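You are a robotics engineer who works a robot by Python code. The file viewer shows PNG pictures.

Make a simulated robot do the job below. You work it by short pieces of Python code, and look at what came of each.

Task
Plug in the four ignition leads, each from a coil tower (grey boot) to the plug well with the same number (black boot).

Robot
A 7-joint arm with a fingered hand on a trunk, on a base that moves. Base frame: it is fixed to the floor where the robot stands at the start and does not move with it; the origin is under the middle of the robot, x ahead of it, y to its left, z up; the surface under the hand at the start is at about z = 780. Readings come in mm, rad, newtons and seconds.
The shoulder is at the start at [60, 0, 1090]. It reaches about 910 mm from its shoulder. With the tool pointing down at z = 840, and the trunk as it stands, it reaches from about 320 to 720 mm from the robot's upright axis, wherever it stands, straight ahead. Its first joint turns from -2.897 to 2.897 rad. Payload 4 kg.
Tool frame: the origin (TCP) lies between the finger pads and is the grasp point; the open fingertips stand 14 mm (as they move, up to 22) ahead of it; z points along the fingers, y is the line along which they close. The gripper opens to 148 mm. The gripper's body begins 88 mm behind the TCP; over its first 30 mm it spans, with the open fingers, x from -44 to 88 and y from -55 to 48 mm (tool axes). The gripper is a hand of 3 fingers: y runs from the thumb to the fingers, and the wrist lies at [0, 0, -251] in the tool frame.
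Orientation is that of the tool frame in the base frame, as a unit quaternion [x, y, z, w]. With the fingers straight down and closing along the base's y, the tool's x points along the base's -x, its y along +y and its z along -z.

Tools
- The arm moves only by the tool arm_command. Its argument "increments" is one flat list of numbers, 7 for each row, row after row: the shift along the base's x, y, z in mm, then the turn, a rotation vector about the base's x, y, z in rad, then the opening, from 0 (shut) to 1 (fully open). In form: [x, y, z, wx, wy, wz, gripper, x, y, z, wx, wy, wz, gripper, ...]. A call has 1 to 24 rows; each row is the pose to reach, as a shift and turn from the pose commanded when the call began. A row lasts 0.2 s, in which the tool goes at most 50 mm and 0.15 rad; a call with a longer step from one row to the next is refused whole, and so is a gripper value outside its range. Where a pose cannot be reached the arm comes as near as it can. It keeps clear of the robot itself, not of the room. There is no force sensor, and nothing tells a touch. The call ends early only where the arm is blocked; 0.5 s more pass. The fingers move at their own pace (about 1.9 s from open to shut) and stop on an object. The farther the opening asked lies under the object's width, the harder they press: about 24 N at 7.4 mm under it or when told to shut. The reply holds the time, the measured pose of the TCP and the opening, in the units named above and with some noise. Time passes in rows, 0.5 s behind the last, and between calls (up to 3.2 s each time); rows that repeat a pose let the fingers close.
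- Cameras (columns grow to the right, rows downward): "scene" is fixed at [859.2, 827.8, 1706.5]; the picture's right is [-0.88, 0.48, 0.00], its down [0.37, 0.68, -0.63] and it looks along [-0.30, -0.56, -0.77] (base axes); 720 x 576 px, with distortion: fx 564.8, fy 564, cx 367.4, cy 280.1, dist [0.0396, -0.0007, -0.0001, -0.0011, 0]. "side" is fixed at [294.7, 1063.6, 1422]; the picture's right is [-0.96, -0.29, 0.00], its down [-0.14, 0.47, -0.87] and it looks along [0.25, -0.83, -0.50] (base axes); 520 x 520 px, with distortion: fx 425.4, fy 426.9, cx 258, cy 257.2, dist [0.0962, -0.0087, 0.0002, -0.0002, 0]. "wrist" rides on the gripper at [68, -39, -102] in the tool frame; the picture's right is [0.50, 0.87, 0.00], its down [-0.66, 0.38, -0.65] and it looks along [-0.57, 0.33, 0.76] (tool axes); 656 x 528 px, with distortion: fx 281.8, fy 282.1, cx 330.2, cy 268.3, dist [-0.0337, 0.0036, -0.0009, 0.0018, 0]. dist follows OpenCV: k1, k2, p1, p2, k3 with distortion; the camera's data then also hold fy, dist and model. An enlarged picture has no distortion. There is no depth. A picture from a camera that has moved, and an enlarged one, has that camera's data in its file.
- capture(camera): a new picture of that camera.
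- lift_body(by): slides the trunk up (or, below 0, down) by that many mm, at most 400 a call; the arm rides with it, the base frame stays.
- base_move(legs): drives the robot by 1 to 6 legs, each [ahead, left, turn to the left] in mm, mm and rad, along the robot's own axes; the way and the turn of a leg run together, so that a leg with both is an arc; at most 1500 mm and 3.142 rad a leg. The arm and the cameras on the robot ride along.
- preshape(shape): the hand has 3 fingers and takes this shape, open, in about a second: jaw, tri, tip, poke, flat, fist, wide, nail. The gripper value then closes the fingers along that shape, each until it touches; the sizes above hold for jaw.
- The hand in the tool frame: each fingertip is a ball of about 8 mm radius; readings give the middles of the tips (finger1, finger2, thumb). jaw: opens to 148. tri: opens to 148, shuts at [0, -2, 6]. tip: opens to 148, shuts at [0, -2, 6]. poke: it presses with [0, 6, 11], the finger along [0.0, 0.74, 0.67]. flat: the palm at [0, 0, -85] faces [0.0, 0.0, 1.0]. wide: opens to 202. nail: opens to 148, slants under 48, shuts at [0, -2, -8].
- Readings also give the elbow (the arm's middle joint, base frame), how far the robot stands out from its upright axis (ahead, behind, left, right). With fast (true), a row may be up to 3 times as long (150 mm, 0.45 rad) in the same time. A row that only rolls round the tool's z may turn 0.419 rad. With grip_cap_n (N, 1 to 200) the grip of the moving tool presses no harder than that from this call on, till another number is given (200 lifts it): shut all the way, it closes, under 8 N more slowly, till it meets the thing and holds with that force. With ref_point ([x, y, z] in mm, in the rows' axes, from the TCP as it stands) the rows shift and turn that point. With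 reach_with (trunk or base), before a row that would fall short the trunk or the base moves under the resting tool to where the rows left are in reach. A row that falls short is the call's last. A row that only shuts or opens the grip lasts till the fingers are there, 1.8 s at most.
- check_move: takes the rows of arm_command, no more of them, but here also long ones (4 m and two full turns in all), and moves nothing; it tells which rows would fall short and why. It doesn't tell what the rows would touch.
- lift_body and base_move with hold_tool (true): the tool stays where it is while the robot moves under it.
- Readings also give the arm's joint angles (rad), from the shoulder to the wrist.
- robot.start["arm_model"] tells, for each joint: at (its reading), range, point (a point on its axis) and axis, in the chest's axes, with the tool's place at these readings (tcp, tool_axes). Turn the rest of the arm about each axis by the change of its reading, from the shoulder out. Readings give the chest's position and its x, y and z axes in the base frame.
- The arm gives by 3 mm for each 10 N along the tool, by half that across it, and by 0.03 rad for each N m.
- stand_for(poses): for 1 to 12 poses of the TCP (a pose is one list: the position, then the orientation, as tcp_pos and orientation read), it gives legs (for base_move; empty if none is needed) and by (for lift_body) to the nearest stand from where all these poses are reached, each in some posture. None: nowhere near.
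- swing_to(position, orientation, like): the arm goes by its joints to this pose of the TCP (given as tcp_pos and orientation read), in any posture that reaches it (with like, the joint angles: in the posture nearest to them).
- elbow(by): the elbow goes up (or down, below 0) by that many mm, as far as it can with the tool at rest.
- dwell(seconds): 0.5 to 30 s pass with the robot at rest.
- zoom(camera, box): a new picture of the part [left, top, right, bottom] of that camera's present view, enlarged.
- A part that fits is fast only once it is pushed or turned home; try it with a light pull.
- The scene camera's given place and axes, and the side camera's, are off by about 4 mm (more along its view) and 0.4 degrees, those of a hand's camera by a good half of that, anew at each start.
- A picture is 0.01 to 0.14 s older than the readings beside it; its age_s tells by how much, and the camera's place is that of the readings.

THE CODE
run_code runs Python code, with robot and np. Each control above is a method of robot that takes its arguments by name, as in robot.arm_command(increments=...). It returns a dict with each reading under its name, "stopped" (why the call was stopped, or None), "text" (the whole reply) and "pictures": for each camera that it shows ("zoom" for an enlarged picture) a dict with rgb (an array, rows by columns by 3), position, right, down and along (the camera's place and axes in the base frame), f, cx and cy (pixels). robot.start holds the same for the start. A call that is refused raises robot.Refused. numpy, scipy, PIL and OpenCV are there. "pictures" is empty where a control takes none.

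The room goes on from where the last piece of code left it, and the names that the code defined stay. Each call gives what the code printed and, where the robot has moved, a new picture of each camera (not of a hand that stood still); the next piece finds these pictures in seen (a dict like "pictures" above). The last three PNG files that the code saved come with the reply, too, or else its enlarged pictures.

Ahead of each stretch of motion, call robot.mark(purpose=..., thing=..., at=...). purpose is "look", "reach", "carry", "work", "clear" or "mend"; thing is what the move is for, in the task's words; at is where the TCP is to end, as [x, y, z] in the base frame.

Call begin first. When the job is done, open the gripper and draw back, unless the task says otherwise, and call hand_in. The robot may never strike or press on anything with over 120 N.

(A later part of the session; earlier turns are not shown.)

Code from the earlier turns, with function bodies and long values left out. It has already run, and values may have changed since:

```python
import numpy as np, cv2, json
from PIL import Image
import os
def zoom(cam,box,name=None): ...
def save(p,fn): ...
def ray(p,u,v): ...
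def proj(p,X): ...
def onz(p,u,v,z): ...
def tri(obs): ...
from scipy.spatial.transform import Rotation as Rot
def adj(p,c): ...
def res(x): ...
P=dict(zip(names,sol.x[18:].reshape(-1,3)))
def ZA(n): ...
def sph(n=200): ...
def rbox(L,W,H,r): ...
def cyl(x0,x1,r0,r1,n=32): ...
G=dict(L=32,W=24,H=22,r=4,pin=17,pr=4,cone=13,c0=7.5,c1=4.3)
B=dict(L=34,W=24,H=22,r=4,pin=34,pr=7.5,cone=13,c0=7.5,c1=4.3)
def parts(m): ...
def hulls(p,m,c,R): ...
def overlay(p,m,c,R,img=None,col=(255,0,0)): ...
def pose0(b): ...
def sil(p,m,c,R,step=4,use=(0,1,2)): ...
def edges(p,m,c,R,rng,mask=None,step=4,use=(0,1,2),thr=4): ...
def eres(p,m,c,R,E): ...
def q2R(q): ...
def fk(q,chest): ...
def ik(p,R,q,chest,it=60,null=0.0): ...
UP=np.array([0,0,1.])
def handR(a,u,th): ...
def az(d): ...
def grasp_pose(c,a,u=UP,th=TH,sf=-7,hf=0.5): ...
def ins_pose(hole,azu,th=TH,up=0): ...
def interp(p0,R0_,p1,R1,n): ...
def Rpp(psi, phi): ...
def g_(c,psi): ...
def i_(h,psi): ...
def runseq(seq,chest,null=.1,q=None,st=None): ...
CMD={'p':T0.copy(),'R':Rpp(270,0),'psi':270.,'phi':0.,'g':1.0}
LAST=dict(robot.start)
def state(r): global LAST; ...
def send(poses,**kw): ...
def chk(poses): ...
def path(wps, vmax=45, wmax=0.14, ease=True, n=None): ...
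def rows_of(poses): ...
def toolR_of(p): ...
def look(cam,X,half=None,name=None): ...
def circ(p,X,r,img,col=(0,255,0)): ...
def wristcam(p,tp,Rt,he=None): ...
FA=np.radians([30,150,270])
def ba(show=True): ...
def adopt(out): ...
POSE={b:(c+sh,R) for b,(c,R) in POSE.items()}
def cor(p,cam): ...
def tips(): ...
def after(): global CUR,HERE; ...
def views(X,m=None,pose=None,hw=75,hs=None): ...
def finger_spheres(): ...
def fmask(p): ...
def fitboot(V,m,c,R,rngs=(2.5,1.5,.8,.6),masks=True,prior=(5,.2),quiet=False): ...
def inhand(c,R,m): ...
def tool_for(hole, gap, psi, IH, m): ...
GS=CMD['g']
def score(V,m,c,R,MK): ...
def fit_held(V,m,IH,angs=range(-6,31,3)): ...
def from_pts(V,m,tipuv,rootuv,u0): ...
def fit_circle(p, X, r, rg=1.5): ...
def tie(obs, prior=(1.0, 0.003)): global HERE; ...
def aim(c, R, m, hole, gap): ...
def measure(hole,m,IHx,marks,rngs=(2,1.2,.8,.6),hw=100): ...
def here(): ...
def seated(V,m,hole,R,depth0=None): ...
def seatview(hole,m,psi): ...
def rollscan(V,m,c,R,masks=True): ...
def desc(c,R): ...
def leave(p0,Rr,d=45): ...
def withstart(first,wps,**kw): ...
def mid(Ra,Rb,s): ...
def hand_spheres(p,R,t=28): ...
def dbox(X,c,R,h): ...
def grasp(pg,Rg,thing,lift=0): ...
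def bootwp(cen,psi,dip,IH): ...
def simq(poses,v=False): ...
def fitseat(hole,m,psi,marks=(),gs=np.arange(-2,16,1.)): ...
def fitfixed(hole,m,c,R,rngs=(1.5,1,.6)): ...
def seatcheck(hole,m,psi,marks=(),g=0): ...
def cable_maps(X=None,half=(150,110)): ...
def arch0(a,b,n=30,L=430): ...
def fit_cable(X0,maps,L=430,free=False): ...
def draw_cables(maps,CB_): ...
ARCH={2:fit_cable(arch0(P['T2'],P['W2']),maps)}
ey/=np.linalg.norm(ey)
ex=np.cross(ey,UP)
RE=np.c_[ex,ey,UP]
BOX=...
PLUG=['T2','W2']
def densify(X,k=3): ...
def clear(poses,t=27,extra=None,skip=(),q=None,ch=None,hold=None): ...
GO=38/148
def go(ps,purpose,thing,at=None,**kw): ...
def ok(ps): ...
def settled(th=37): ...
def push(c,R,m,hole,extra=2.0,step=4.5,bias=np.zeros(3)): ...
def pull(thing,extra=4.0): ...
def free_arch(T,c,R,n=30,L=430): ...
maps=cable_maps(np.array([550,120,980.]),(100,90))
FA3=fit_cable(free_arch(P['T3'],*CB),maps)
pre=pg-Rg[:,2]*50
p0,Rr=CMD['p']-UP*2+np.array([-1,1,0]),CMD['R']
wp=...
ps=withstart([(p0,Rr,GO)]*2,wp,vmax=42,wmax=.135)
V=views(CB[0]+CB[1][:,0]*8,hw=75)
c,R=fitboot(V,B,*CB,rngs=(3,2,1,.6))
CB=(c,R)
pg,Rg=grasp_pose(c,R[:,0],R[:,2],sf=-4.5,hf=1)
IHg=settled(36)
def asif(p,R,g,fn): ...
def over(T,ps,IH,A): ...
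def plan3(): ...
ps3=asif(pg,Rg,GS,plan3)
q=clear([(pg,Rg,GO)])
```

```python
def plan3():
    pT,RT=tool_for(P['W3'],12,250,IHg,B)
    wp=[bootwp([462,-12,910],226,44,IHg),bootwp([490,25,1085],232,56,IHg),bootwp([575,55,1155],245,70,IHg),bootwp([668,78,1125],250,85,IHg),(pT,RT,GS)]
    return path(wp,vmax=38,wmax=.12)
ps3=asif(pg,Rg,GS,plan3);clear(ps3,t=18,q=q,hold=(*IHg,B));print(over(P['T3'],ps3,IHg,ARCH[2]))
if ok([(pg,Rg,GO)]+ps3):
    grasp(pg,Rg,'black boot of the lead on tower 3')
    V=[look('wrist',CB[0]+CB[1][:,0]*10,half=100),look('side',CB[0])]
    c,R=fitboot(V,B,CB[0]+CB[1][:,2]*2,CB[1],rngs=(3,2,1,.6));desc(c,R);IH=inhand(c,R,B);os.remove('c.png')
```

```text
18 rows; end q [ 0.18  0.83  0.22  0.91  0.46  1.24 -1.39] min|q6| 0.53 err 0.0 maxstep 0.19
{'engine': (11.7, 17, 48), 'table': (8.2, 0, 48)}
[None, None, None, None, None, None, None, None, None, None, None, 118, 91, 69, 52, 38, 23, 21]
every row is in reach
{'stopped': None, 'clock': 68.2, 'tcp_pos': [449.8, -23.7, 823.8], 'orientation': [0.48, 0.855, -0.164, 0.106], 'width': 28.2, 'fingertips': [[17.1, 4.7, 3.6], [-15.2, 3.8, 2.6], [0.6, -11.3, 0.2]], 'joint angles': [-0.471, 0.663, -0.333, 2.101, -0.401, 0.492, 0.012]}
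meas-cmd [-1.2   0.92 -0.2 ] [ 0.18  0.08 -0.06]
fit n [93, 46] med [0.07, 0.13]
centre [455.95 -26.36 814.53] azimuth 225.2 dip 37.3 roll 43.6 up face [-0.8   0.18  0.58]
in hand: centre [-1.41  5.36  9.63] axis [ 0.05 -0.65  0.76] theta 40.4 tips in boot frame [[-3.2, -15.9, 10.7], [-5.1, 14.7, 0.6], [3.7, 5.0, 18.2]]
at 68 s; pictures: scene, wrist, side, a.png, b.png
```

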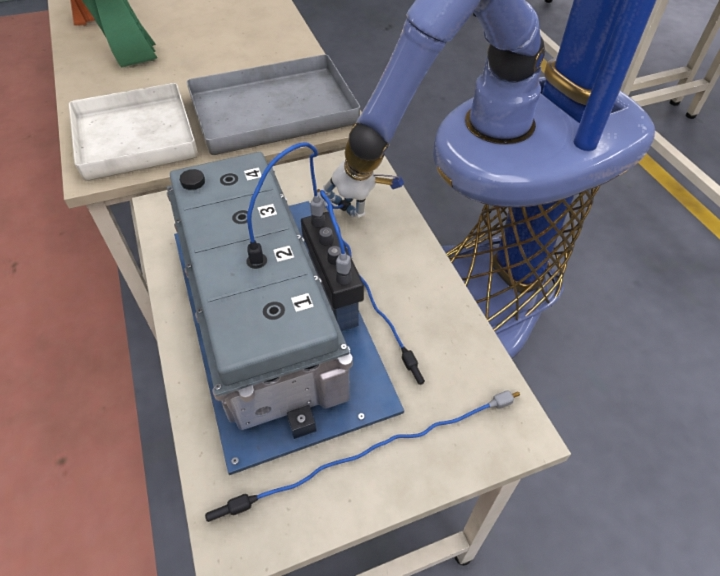

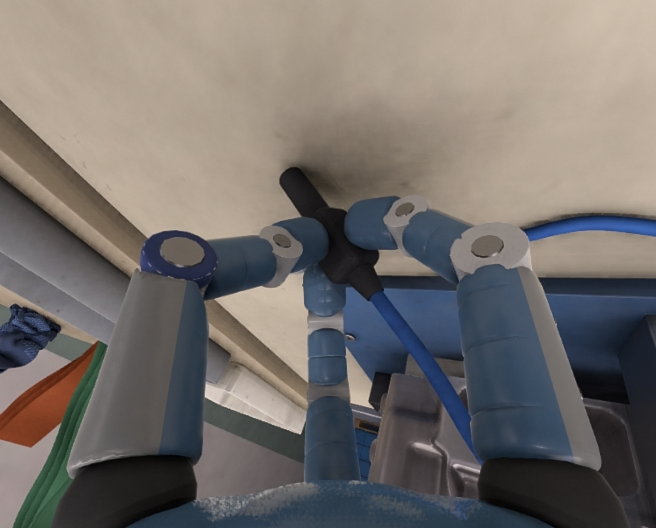

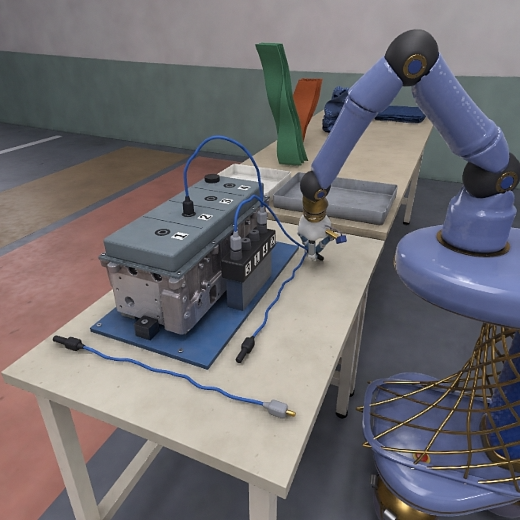

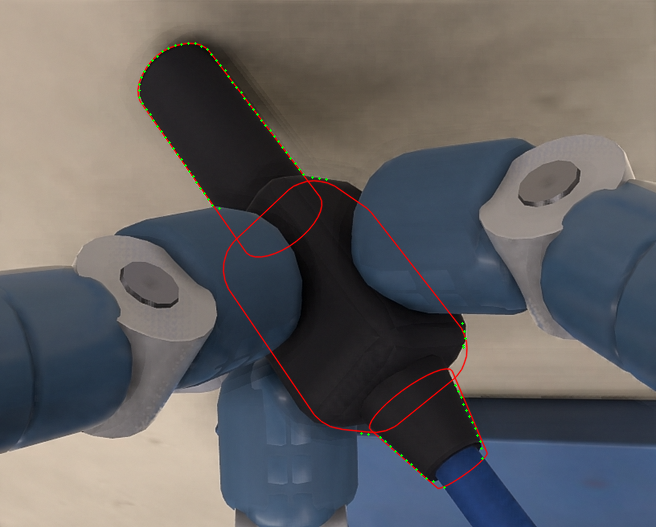

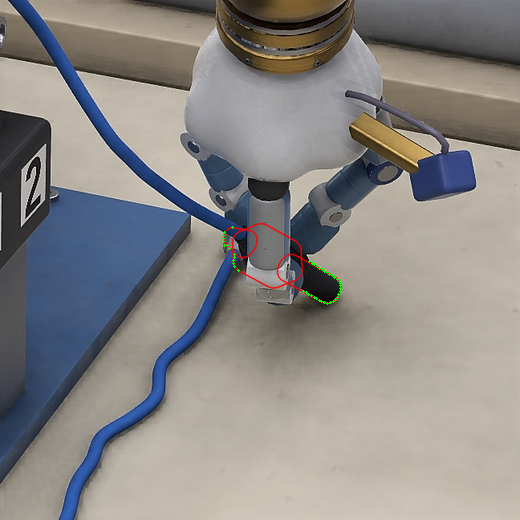

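```python
go(ps3,'carry','black boot to plug well 3');after()
V,c,R,IH2=measure(P['W3'],B,IHg,[('W3',17.3)],rngs=(5,3,1.5,.8,.6))
```

```text
{'stopped': None, 'clock': 72.3, 'tcp_pos': [704.8, 86.5, 1073.8], 'orientation': [0.163, 0.937, 0.304, 0.053], 'width': 27.6, 'fingertips': [[15.6, 5.3, 3.1], [-15.2, 3.8, 2.6], [-0.2, -9.5, 0.3]], 'joint angles': [0.188, 0.833, 0.229, 0.904, 0.452, 1.251, -1.384]}
meas-cmd [-1.03 -0.7   1.39] [-0.05  0.    0.26]
tie [0.66 0.47 0.78] [ 0.02 -0.03 -0.  ] res [0.01 0.02]
fit n [96, 90, 100] med [0.03, 0.07, 0.1]
in hand: centre [0.41 4.03 7.94] axis [ 0.01 -0.57  0.82] theta 34.9 tips in boot frame [[-4.5, -15.3, 1.7], [-4.5, 15.5, 3.3], [1.5, 0.6, 15.5]]
tip-hole [-2.4  -2.33 13.63] axis [-0.007, 0.023, -1.0] true-cmd [0.15 0.11 1.47]
at 72 s; pictures: scene, wrist, side, a.png, b.png, c.png
```

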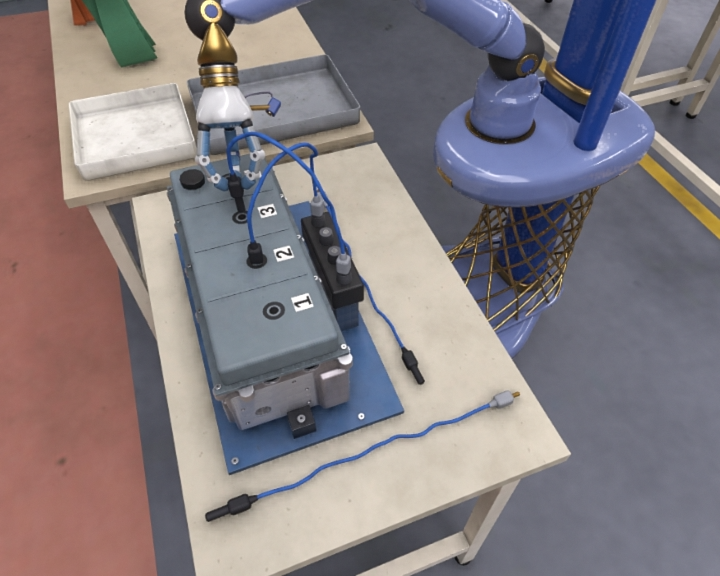

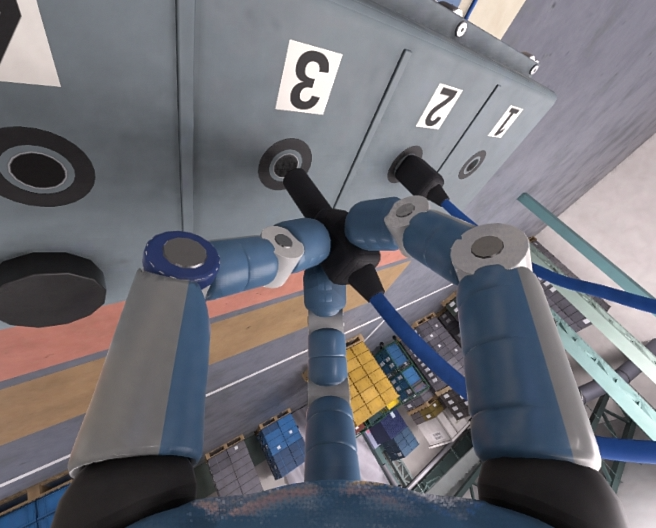

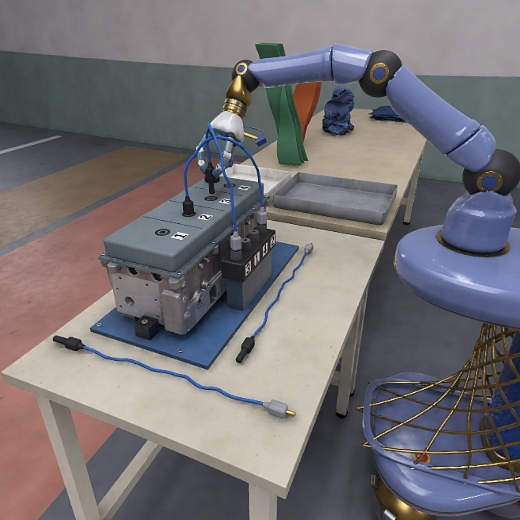

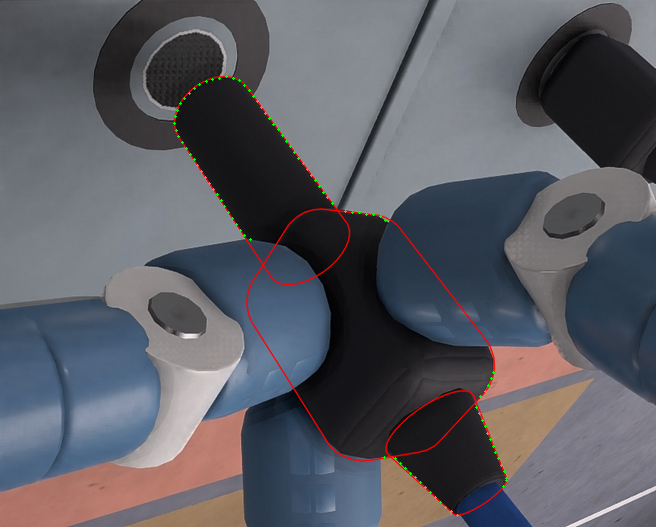

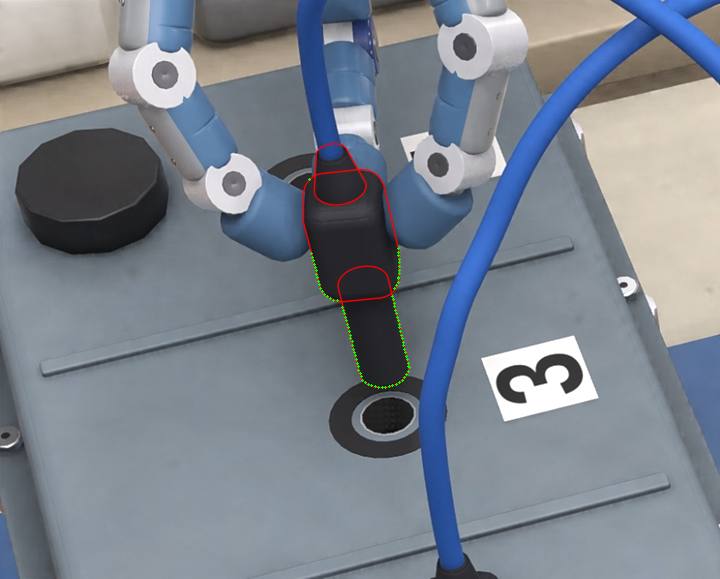

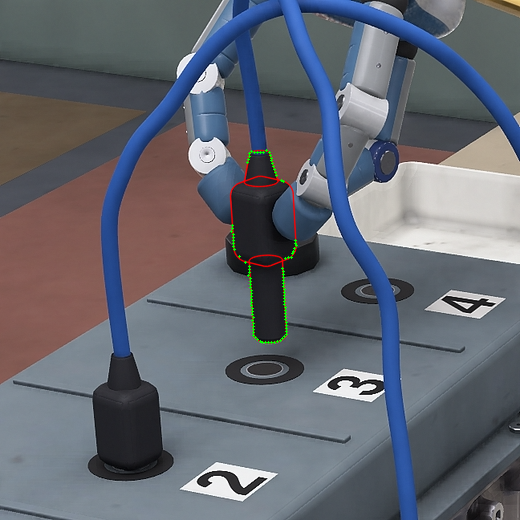

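```python
ps=push(c,R,B,P['W3'],extra=9.5,step=6)
go(ps,'work','press black boot into plug well 3');after()
V=seatcheck(P['W3'],B,250,[('W4',17.3)])
```

```text
{'stopped': None, 'clock': 74.8, 'tcp_pos': [707.7, 89.8, 1023.9], 'orientation': [0.164, 0.938, 0.299, 0.062], 'width': 28.3, 'fingertips': [[17.1, 6.6, 2.5], [-14.0, 5.6, 2.0], [0.7, -9.3, 0.4]], 'joint angles': [0.169, 0.855, 0.192, 1.018, 0.492, 1.119, -1.463]}
meas-cmd [-0.15 -1.    8.94] [ 0.53 -0.43 -0.17]
tie [-0.05  0.11 -0.11] [ 0. -0. -0.] res [ 0. -0.]
at 75 s; pictures: scene, wrist, side, a.png
```

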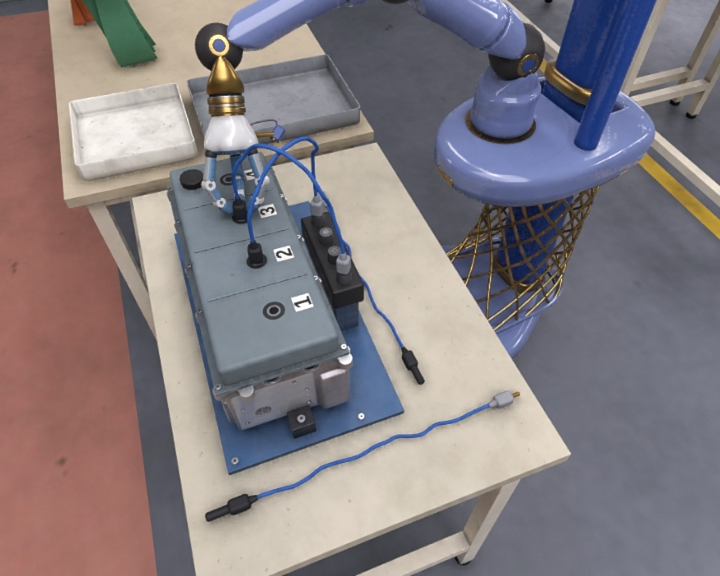

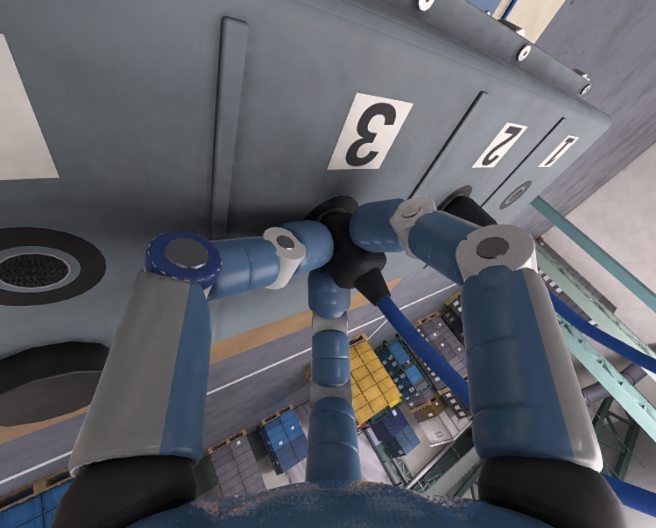

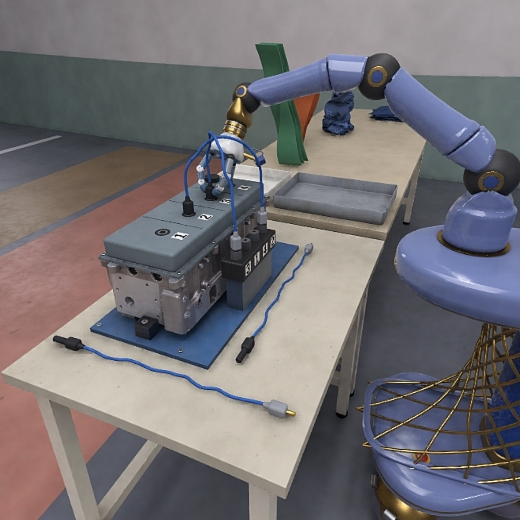

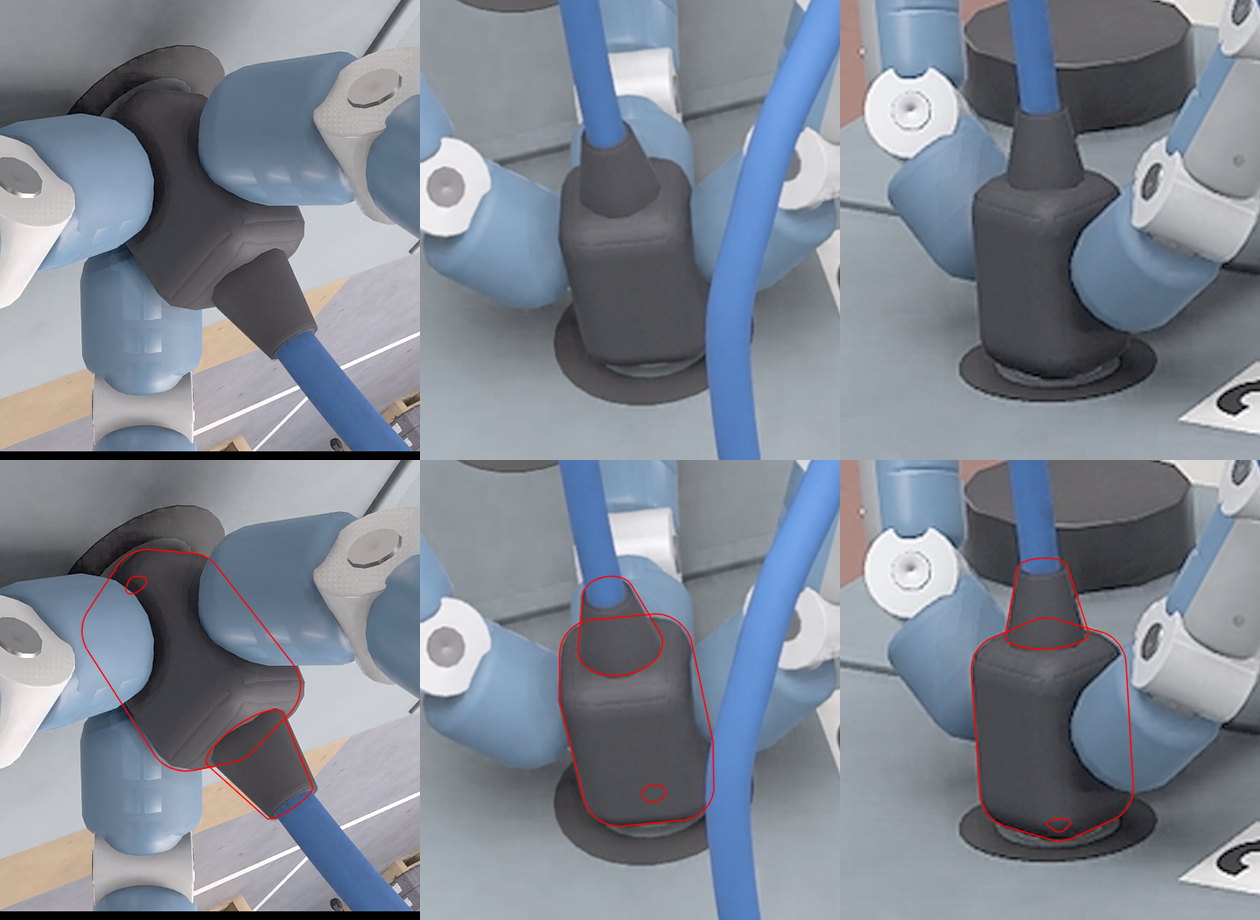

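```python
pull('black boot in plug well 3',extra=3.5);PLUG.append('W3')
V=seatcheck(P['W3'],B,250,[('W4',17.3)]);os.replace('a.png','c0.png')
maps=cable_maps(np.array([650,150,1100.]),(100,90))
ARCH[2]=fit_cable(ARCH[2],maps);ARCH[3]=fit_cable(arch0(P['T3'],P['W3']),maps);draw_cables(maps,ARCH.values());print(ARCH[2][::3].round(),ARCH[3][::3].round())
Image.open('c0.png').save('c.png');os.remove('c0.png')
```

```text
{'stopped': None, 'clock': 75.7, 'tcp_pos': [707.9, 91.7, 1025.2], 'orientation': [0.166, 0.94, 0.293, 0.058], 'width': 27.2, 'fingertips': [[17.1, 6.1, 1.7], [-14.1, 5.0, 2.2], [0.1, -10.1, 0.3]], 'joint angles': [0.162, 0.853, 0.188, 1.004, 0.482, 1.134, -1.445]}
meas-cmd [ 0.05  0.9  -2.2 ] [-0.1   0.2  -0.25]
tie [-0.2  -0.08 -0.17] [ 0.    0.   -0.01] res [-0. -0.]
[[ 570.  103.  999.]
 [ 572.  102. 1043.]
 [ 572.  108. 1086.]
 [ 574.  126. 1125.]
 [ 589.  149. 1160.]
 [ 620.  169. 1183.]
 [ 658.  186. 1183.]
 [ 691.  199. 1157.]
 [ 715.  207. 1121.]
 [ 724.  206. 1080.]] [[ 590.  252.  999.]
 [ 594.  248. 1044.]
 [ 601.  240. 1089.]
 [ 614.  234. 1131.]
 [ 630.  221. 1169.]
 [ 653.  194. 1191.]
 [ 674.  159. 1187.]
 [ 691.  131. 1158.]
 [ 707.  111. 1122.]
 [ 711.  100. 1080.]]
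at 76 s; pictures: scene, wrist, side, a.png, b.png, c.png
```

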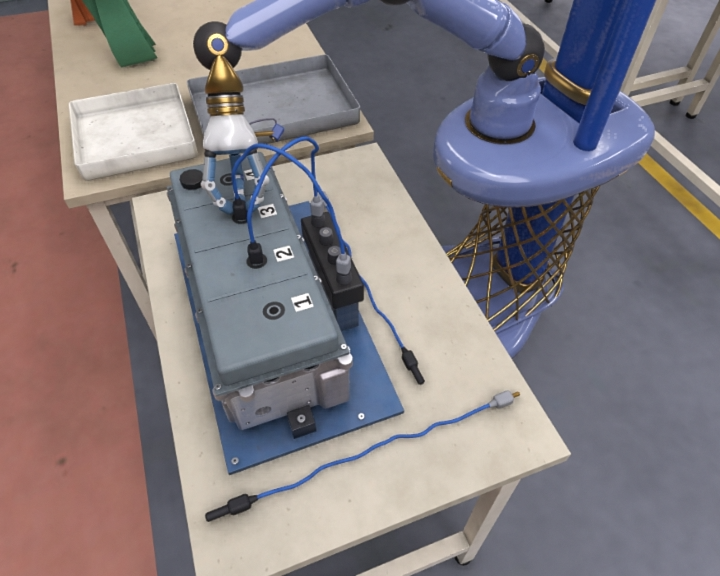

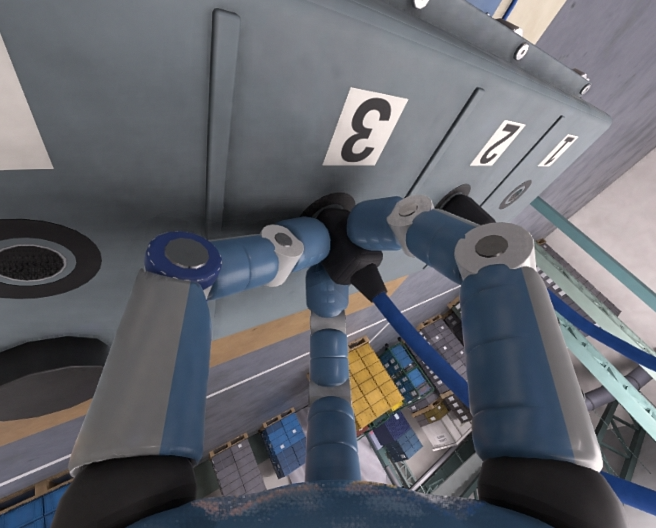

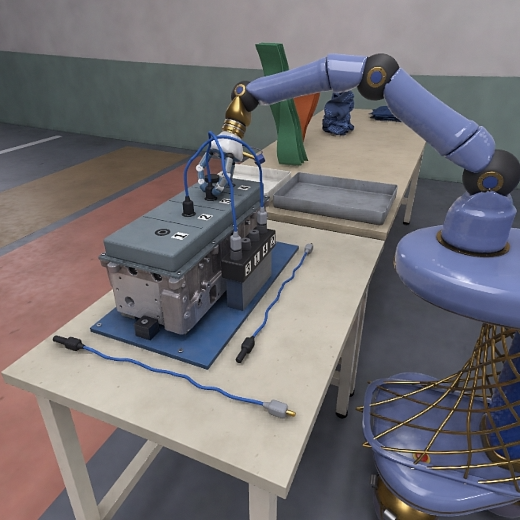

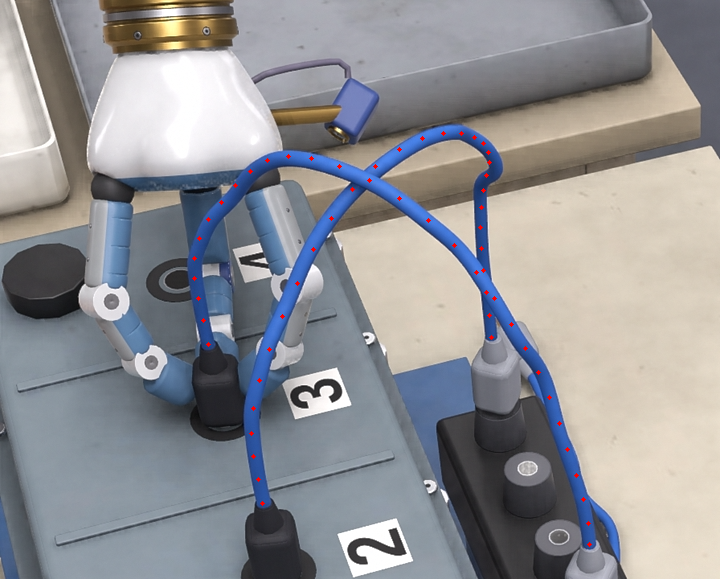

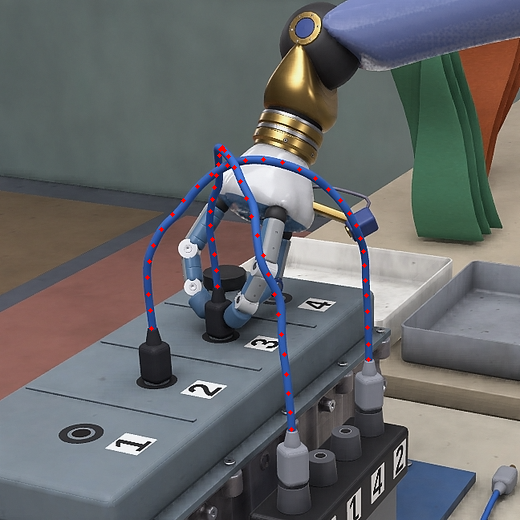

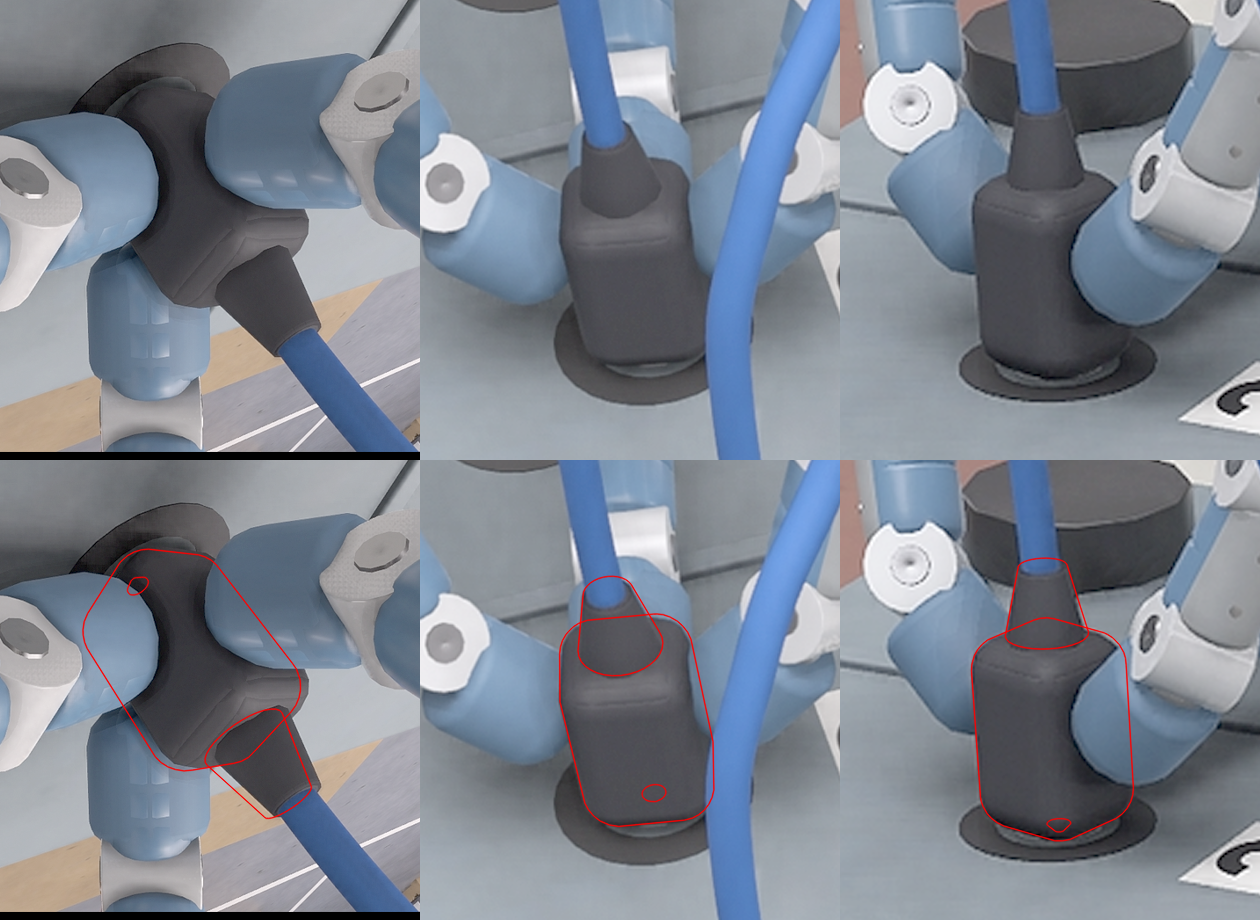

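```python
for b_,m in(('Ag',G),('Ab',B)):
    V=[look('scene',POSE[b_][0]),look('side',POSE[b_][0])];c,R=fitboot(V,m,*POSE[b_],masks=False,rngs=(2,1,.6),prior=(2,.05));desc(c,R);print(c-POSE[b_][0])
    if b_=='Ag': os.replace('b.png','c.png')
qn=np.array([-0.8,.55,-.5,1.9,-.3,.4,1.])
for psi in(150,160,170,180,190,200,210):
    for th in(36,44):
        p_,R_=tool_for(P['T4'],-16,psi,settled(th),G);print(psi,th,end=' ');clear([(p_,R_,GO)]*3,t=26,q=qn,skip=('towers','coil','engine','flange'))
```

```text
fit n [57, 56] med [0.1, 0.13]
centre [475.62 -92.68 791.43] azimuth 264.5 dip 0.8 roll -0.2 up face [ 0.   -0.01  1.  ]
[ 0.01  0.45 -0.13]
fit n [177, 134] med [0.08, 0.09]
centre [522.57 381.7  791.26] azimuth 84.4 dip -0.1 roll 1.0 up face [ 0.02 -0.    1.  ]
[0.08 0.13 0.01]
150 36 3 rows; end q [-1.11  0.58 -0.72  1.86 -0.35  0.52  1.33] min|q6| 0.52 err 0.0 maxstep 0.33
{'T2': (-0.2, 2, 13), 'arch2': (8.5, 0, 14), 'arch3': (34.0, 2, 7)}
150 44 3 rows; end q [-1.3   0.68 -0.9   1.93 -0.43  0.42  1.5 ] min|q6| 0.42 err 0.0 maxstep 0.50
{'T2': (1.6, 2, 13), 'T3': (39.1, 2, 5), 'arch2': (11.6, 0, 14), 'arch3': (33.2, 2, 7)}
160 36 3 rows; end q [-1.07  0.51 -0.69  1.95 -0.41  0.38  1.21] min|q6| 0.38 err 0.0 maxstep 0.27
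{'T2': (-2.7, 2, 13), 'arch2': (3.5, 2, 14), 'arch3': (36.5, 0, 6)}
160 44 3 rows; end q [-1.31  0.62 -0.94  2.04 -0.5   0.24  1.41] min|q6| 0.24 err 0.0 maxstep 0.51
{'T2': (-2.0, 0, 13), 'T3': (39.1, 0, 4), 'arch2': (5.9, 0, 14), 'arch3': (36.6, 0, 6)}
170 36 3 rows; end q [-0.98  0.44 -0.63  2.02 -0.44  0.26  1.05] min|q6| 0.26 err 0.0 maxstep 0.18
{'T2': (-3.3, 2, 13), 'arch2': (-1.4, 0, 15), 'arch3': (39.9, 0, 6)}
170 44 3 rows; end q [-1.29  0.57 -0.96  2.12 -0.54  0.06  1.28] min|q6| 0.06 err 0.0 maxstep 0.49
{'T2': (-3.3, 0, 13), 'T3': (39.9, 0, 4), 'arch2': (1.7, 2, 14)}
180 36 3 rows; end q [-0.81  0.37 -0.48  2.08 -0.45  0.16  0.83] min|q6| 0.16 err 0.0 maxstep 0.24
{'T2': (-3.0, 2, 13), 'arch2': (-6.2, 0, 16)}
180 44 3 rows; end q [-1.2   0.5  -0.91  2.18 -0.56 -0.09  1.07] min|q6| 0.09 err 0.0 maxstep 0.49
{'T2': (-3.4, 0, 13), 'arch2': (-3.6, 2, 15)}
190 36 3 rows; end q [-0.47  0.33 -0.16  2.1  -0.44  0.1   0.58] min|q6| 0.10 err 0.0 maxstep 0.42
{'T2': (-1.3, 2, 13), 'arch2': (-11.4, 0, 17)}
190 44 3 rows; end q [-0.97  0.4  -0.71  2.22 -0.59 -0.18  0.85] min|q6| 0.18 err 0.0 maxstep 0.58
{'T2': (-2.6, 0, 13), 'arch2': (-8.8, 2, 16)}
200 36 3 rows; end q [ 0.01  0.33  0.31  2.11 -0.43  0.1   0.31] min|q6| 0.10 err 0.0 maxstep 0.81
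{'T2': (2.5, 2, 13), 'arch2': (-12.6, 0, 18)}
200 44 3 rows; end q [-0.54  0.33 -0.32  2.22 -0.76 -0.23  0.73] min|q6| 0.23 err 0.0 maxstep 0.63
{'T2': (0.4, 2, 13), 'arch2': (-12.0, 2, 17)}
210 36 3 rows; end q [ 0.42  0.42  0.71  2.09 -0.44  0.14  0.06] min|q6| 0.14 err 0.0 maxstep 1.22
{'T2': (7.4, 0, 13), 'arch2': (-11.8, 2, 19)}
210 44 3 rows; end q [-0.08  0.33  0.1   2.2  -1.1  -0.25  0.8 ] min|q6| 0.25 err 0.0 maxstep 0.80
{'T2': (4.9, 0, 13), 'arch2': (-11.3, 2, 18)}
at 76 s; pictures: c.png, a.png, b.png
```

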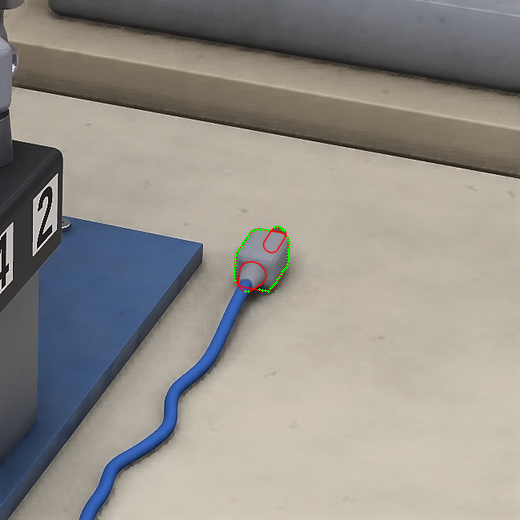

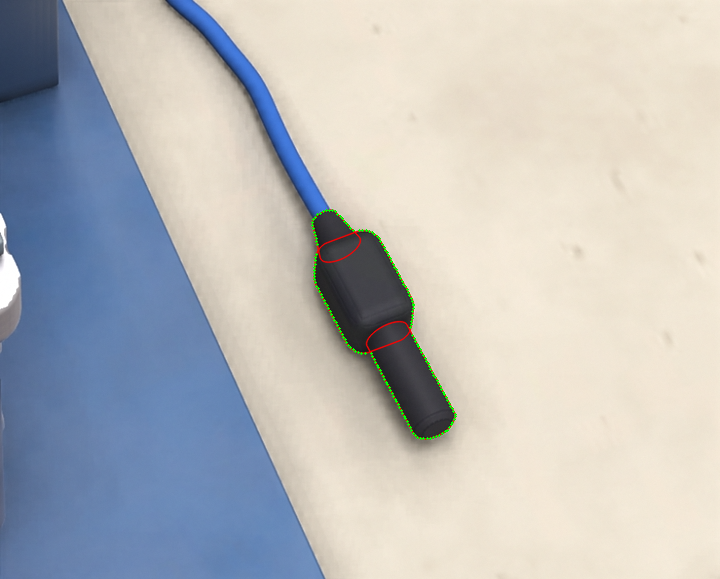

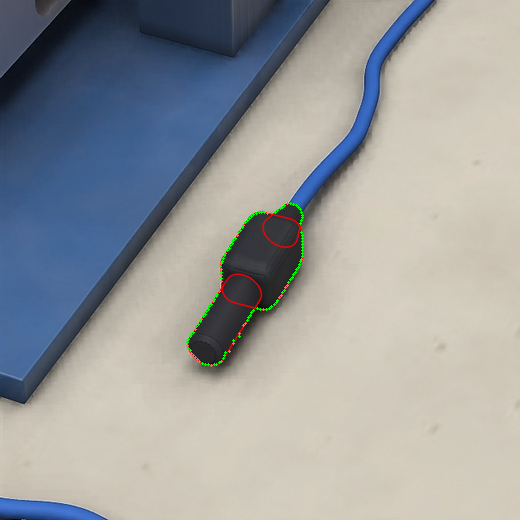

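```python
def bp(cen,psi,dip,th=42): 
    IH_=settled(th);w=bootwp(cen,psi,dip,IH_);return w[0],w[1]
def key_seq():
    return [('out',(np.array([600,-60,1080.]),Rpp(255,-5))),('Ag',bp(POSE['Ag'][0],264.4,0)),('m',bp([480,40,1050],245,55)),('T1',tool_for(P['T1'],-16,215,settled(42),G)),('m',(np.array([450,230,1020.]),Rpp(160,-15))),('Ab',bp([525,410,815],100,35)),('m',bp([600,450,1100],120,70)),('W1',tool_for(P['W1'],10,135,settled(34),B)),
    ('m',(np.array([560,480,1060.]),Rpp(155,5))),('Dg',bp(POSE['Dg'][0],174,0)),('m',bp([380,380,1100],210,50)),('T4',tool_for(P['T4'],-16,215,settled(42),G)),('m',(np.array([450,230,1020.]),Rpp(160,-15))),('Db',bp([520,440,815],100,35)),('m',bp([420,200,1100],170,60)),('m',bp([540,0,1130],215,70)),('W4',tool_for(P['W4'],10,225,settled(34),B))]
def trial(ch,verbose=False):
    ch=np.array(ch,float);q=np.array(LAST['joint angles']);p,R_=CMD['p']+(ch-[1,0,1090]),CMD['R'];mn6=9;mx6=0;mn4=9;mx4=0;me=0;ms=0
    for n,(p1,R1_) in key_seq():
        for s in np.linspace(0,1,9)[1:]:
            q1,e,pts=ik(p+(p1-p)*s,mid(R_,R1_,s),q,ch,it=7);ms=max(ms,abs(q1-q).max());q=q1
            if n!='out': mn6=min(mn6,q[5]);mx6=max(mx6,q[5]);mn4=min(mn4,q[3]);mx4=max(mx4,q[3]);me=max(me,e)
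        p,R_=p1,R1_
        if verbose: print(n,q,round(e,1),'elbow',pts[3].round())
    print(ch,'q6 %.2f..%.2f q4 %.2f..%.2f err %.0f step %.2f'%(mn6,mx6,mn4,mx4,me,ms))
for y in(170,210,250):
    for z in(1090,1010,950): trial([20,y,z])
```

```text
[  20.  170. 1090.] q6 0.27..1.65 q4 0.67..2.30 err 0 step 0.57
[  20.  170. 1010.] q6 0.27..2.01 q4 0.03..2.16 err 2119 step 1.05
[ 20. 170. 950.] q6 1.06..2.01 q4 0.03..0.03 err 2148 step 1.07
[  20.  210. 1090.] q6 0.33..1.56 q4 0.85..2.29 err 0 step 0.51
[  20.  210. 1010.] q6 1.05..2.01 q4 0.03..0.03 err 2171 step 1.02
[ 20. 210. 950.] q6 1.11..2.01 q4 0.03..0.18 err 2106 step 1.04
[  20.  250. 1090.] q6 0.31..1.54 q4 0.58..2.28 err 0 step 0.46
[  20.  250. 1010.] q6 0.46..1.79 q4 0.03..2.14 err 21 step 0.41
[ 20. 250. 950.] q6 0.60..2.01 q4 0.04..2.00 err 50 step 0.36
at 76 s; pictures: none, as the robot has not moved
```

```python
trial([20,210,1090],True)
pg,Rg=grasp_pose(POSE['Ag'][0],POSE['Ag'][1][:,0],sf=-4.5,hf=1.2);pre=pg-Rg[:,2]*35+UP*25+np.array([-10,0,0])
p0,Rr=CMD['p']-UP*2,CMD['R']
wp=[(leave(p0,Rr,40)+az(262)*12,Rr,GO),(np.array([620,-50,1085.]),Rpp(255,-18),GO),(np.array([480,-95,1000.]),Rpp(262,15),GO),(pre,Rg,GO)]
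ps=withstart([(p0,Rr,GO)]*2,wp,vmax=42,wmax=.135);q=clear(ps[2:]);
for s in(.3,.6,1): q=clear([(pre,Rg,GO)]*2,q=q,ch=np.array([1+20*s,210*s,1090]))
clear([(pg,Rg,GO)]*2,q=q,ch=np.array([21,210,1090.]));ok(ps)
```

```text
out [ 0.5   0.8  -0.05  0.79  0.12  1.58 -1.84] 0.0 elbow [ 314.   81. 1298.]
Ag [-0.3   1.1  -0.71  1.89 -0.67  0.36 -0.91] 0.0 elbow [ 386.  279. 1218.]
m [ 0.38  0.27 -0.14  1.72  0.17  1.17 -1.71] 0.0 elbow [ 194.  159. 1405.]
T1 [ 0.45  0.35  0.17  2.15  1.29  0.52 -2.04] 0.0 elbow [ 217.  150. 1394.]
m [-0.19 -0.01 -0.05  2.23 -0.19  0.7   0.62] 0.0 elbow [ 111.  214. 1427.]
Ab [-0.28  0.76  0.05  1.75  0.33  0.63  1.44] 0.0 elbow [ 327.  283. 1310.]
m [-0.72  0.72 -0.22  0.91 -0.24  1.53  1.61] 0.0 elbow [ 273.  368. 1319.]
W1 [-0.49  0.8  -0.26  0.96 -0.38  1.15  1.23] 0.0 elbow [ 320.  326. 1298.]
m [-0.44  0.68  0.07  1.07  0.02  1.45  0.93] 0.0 elbow [ 295.  314. 1330.]
Dg [-0.39  1.3   0.28  0.98  0.21  1.56  0.59] 0.0 elbow [ 385.  346. 1146.]
m [-0.18 -0.08  0.31  1.97  0.03  1.21 -0.04] 0.0 elbow [  85.  222. 1428.]
T4 [ 0.35  0.37 -0.09  2.11  1.28  0.68 -2.09] 0.0 elbow [ 225.  153. 1391.]
m [-0.31 -0.02 -0.17  2.23 -0.19  0.7   0.62] 0.0 elbow [ 111.  213. 1427.]
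Db [-0.4   0.77 -0.03  1.73  0.42  0.64  1.44] 0.0 elbow [ 319.  311. 1307.]
m [-0.21 -0.22 -0.17  2.13 -0.09  1.03  0.25] 0.0 elbow [  43.  196. 1426.]
m [ 0.15  0.36 -0.63  1.47  0.6   1.33 -1.49] 0.0 elbow [ 221.  166. 1395.]
W4 [ 0.39  0.88 -0.44  0.85  0.93  1.44 -1.57] 0.0 elbow [ 335.   90. 1278.]
[  20.  210. 1090.] q6 0.33..1.56 q4 0.85..2.29 err 0 step 0.51
15 rows; end q [-0.43  0.82 -0.2   1.88 -0.78  0.98 -0.58] min|q6| 0.93 err 0.0 maxstep 0.19
{'engine': (6.4, 0, 22), 'coil': (34.8, 14, 34), 'towers': (39.6, 14, 35), 'T2': (32.5, 14, 35), 'W3': (3.9, 0, 0), 'arch2': (34.0, 13, 36), 'arch3': (10.9, 0, 0)}
2 rows; end q [-0.35  0.8  -0.27  1.96 -0.87  0.86 -0.59] min|q6| 0.86 err 0.0 maxstep 0.12
{'coil': (34.8, 1, 34), 'towers': (39.6, 0, 35), 'T2': (32.5, 1, 35), 'arch2': (34.3, 1, 36)}
2 rows; end q [-0.27  0.8  -0.34  1.99 -0.96  0.75 -0.62] min|q6| 0.75 err 0.0 maxstep 0.11
{'coil': (34.8, 1, 34), 'towers': (39.6, 0, 35), 'T2': (32.5, 1, 35), 'arch2': (34.3, 1, 36)}
2 rows; end q [-0.14  0.82 -0.43  1.99 -1.07  0.61 -0.66] min|q6| 0.61 err 0.0 maxstep 0.14
{'coil': (34.8, 1, 34), 'towers': (39.6, 0, 35), 'T2': (32.5, 1, 35), 'arch2': (34.3, 1, 36)}
2 rows; end q [-0.09  0.98 -0.45  1.89 -1.11  0.53 -0.6 ] min|q6| 0.53 err 0.0 maxstep 0.16
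{'coil': (12.3, 0, 35), 'towers': (16.7, 0, 36), 'plate': (-8.6, 0, 13), 'table': (0.5, 0, 0), 'T2': (14.5, 1, 36), 'arch2': (29.4, 0, 36)}
every row is in reach
at 76 s; pictures: scene, wrist, side
```

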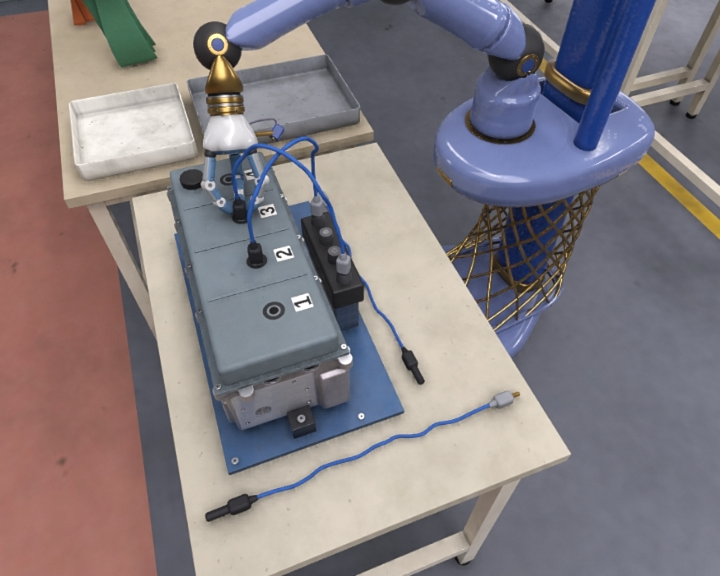

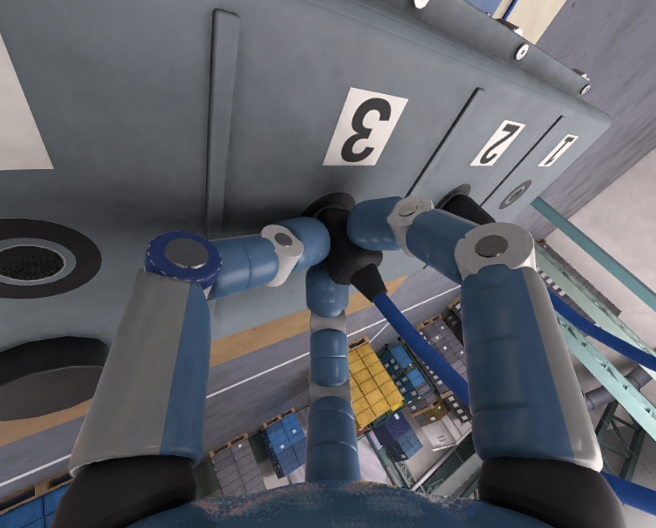

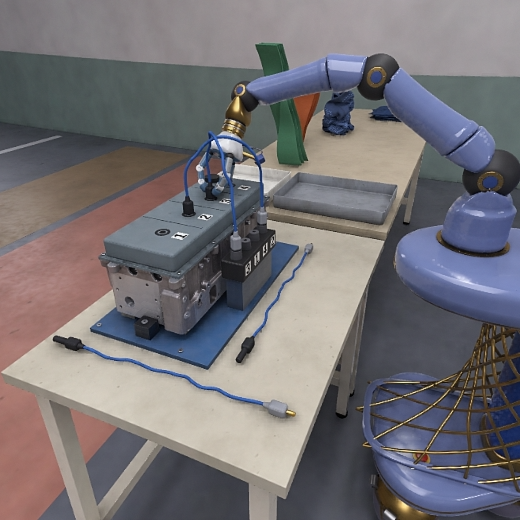

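```python
cA,RA=POSE['Ag'];aA=RA[:,0];lat=np.cross(UP,aA);print('lat',lat)
corner=np.array([508.2,-100.0,792.4]);BOX['plate']=(corner+ex*153.5+ey*284.3-UP*6.5,np.array([153.5,284.3,6.5]))
def scoop(shift,roll,hf,th=42):
    u=Rot.from_rotvec(aA*np.radians(roll)).as_matrix()@UP
    R_=handR(aA,u,np.radians(th));M=cA-4.5*aA+hf*UP-lat*shift
    return M-R_@np.array([0,11,6]),R_
def fine(p,R_,w):
    t=8+w/2;out=[]
    for f in(0,1):
        e=np.array([np.cos(FA[f]),np.sin(FA[f]),0]);tp=e*t+UP*6;d=e*.72-UP*.69
        X=p+np.array([tp+d*s for s in np.linspace(1.5,23,12)])@R_.T
        out+=[(dbox(X,BOX['plate'][0],RE,BOX['plate'][1])-9.5).min(),(X[:,2]-9.5-780.6).min(),(X[0]-cA)@lat,X[0,2]-cA[2]]
    return np.round(out,1)
for a_ in[(0,0,2.5),(0,10,4.5),(0,-10,4.5),(0,10,4.5,46),(5,9,4.3,45),(9,5,3.5,43),(13,0,2.7)]: print(a_,fine(*scoop(*a_),36))
print(fine(*scoop(13,0,1.2),22))
```

```text
lat [ 1.  -0.1  0. ]
(0, 0, 2.5) [ 47.4   2.8 -23.5   1.3  -5.9   2.8  23.5   1.3]
(0, 10, 4.5) [ 46.8   0.7 -22.9  -0.7   1.1   8.9  23.3   7.4]
(0, -10, 4.5) [ 47.6   8.9 -23.3   7.4  -9.6   0.7  22.9  -0.7]
(0, 10, 4.5, 46) [ 46.9   0.9 -22.9  -0.6   1.7   9.   23.3   7.6]
(5, 9, 4.3, 45) [ 51.9   1.  -28.   -0.4   3.4   8.4  18.3   6.9]
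(9, 5, 3.5, 43) [ 56.2   1.8 -32.3   0.3   1.8   5.9  14.5   4.4]
(13, 0, 2.7) [ 60.4   3.  -36.5   1.5   1.7   3.   10.5   1.5]
[ 54.3   4.1 -30.4   2.6   7.7   4.1   4.4   2.6]
at 76 s; pictures: none, as the robot has not moved
```

```python
pA,RA_=scoop(2.5,9,4.2,46);print(fine(pA,RA_,36))
pre=pA-RA_[:,2]*25+UP*30+np.array([-8,0,0]);G36=36/148
wp=[(leave(p0,Rr,40)+az(262)*12,Rr,GO),(np.array([620,-50,1085.]),Rpp(255,-18),GO),(np.array([475,-95,1000.]),Rpp(262,15),GO),(pre,RA_,GO)]
ps=withstart([(p0,Rr,GO)]*2,wp,vmax=42,wmax=.135);q=clear(ps[2:])
if ok(ps) and go(ps,'reach','grey boot of the third ignition lead',at=pA):
    robot.mark(purpose='reach',thing='stand for the last two ignition leads',at=pre.tolist())
    r=robot.base_move(legs=[[20,210,0]],hold_tool=True);state(r);print(r['text'])
    after()
```

```text
[ 49.4   1.  -25.5  -0.5   2.3   8.3  20.8   6.9]
15 rows; end q [-0.46  0.73 -0.25  2.04 -0.9   0.8  -0.37] min|q6| 0.79 err 0.0 maxstep 0.26
{'engine': (6.0, 0, 22), 'W3': (3.6, 0, 0), 'arch3': (10.9, 0, 0)}
every row is in reach
{'stopped': None, 'clock': 79.6, 'tcp_pos': [464.4, -73.5, 856.4], 'orientation': [0.073, 0.922, -0.377, 0.054], 'width': 38.6, 'fingertips': [[23.2, 13.2, 5.9], [-22.8, 13.2, 5.2], [0.1, -26.2, 6.5]], 'joint angles': [-0.459, 0.733, -0.246, 2.037, -0.904, 0.799, -0.37]}
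meas-cmd [2.16 0.88 1.06] [-0.04  0.11  0.19]
{'stopped': None, 'clock': 84.3, 'tcp_pos': [464.3, -75.1, 855.9], 'orientation': [0.072, 0.922, -0.377, 0.054], 'width': 38.6, 'fingertips': [[23.2, 13.2, 5.9], [-22.8, 13.2, 5.2], [0.1, -26.2, 6.5]], 'joint angles': [-0.169, 0.78, -0.536, 2.1, -1.29, 0.398, -0.379]}
meas-cmd [ 2.06 -0.72  0.56] [-0.05  0.16  0.3 ]
clock: 84.3
tcp_pos: [464.3, -75.1, 855.9]
orientation: [0.072, 0.922, -0.377, 0.054]
width: 38.6
shape: jaw
fingertips: [[23.2, 13.2, 5.9], [-22.8, 13.2, 5.2], [0.1, -26.2, 6.5]]
joint angles: [-0.169, 0.78, -0.536, 2.1, -1.29, 0.398, -0.379]
elbow: [337.7, 236.2, 1309.0]
trunk travel left (down, up): [-525.0, 65.0]
robot x, y, heading: [21.1, 212.3, -0.003]
stands out: [509.0, 305.0, 331.0, 319.0]
chest position: [20.1, 209.4, 1091.2]
chest axes: [[1.0, 0.0015, -0.0003], [-0.0015, 1.0, 0.0002], [0.0003, -0.0002, 1.0]]
at 84 s; pictures: scene, wrist, side
```

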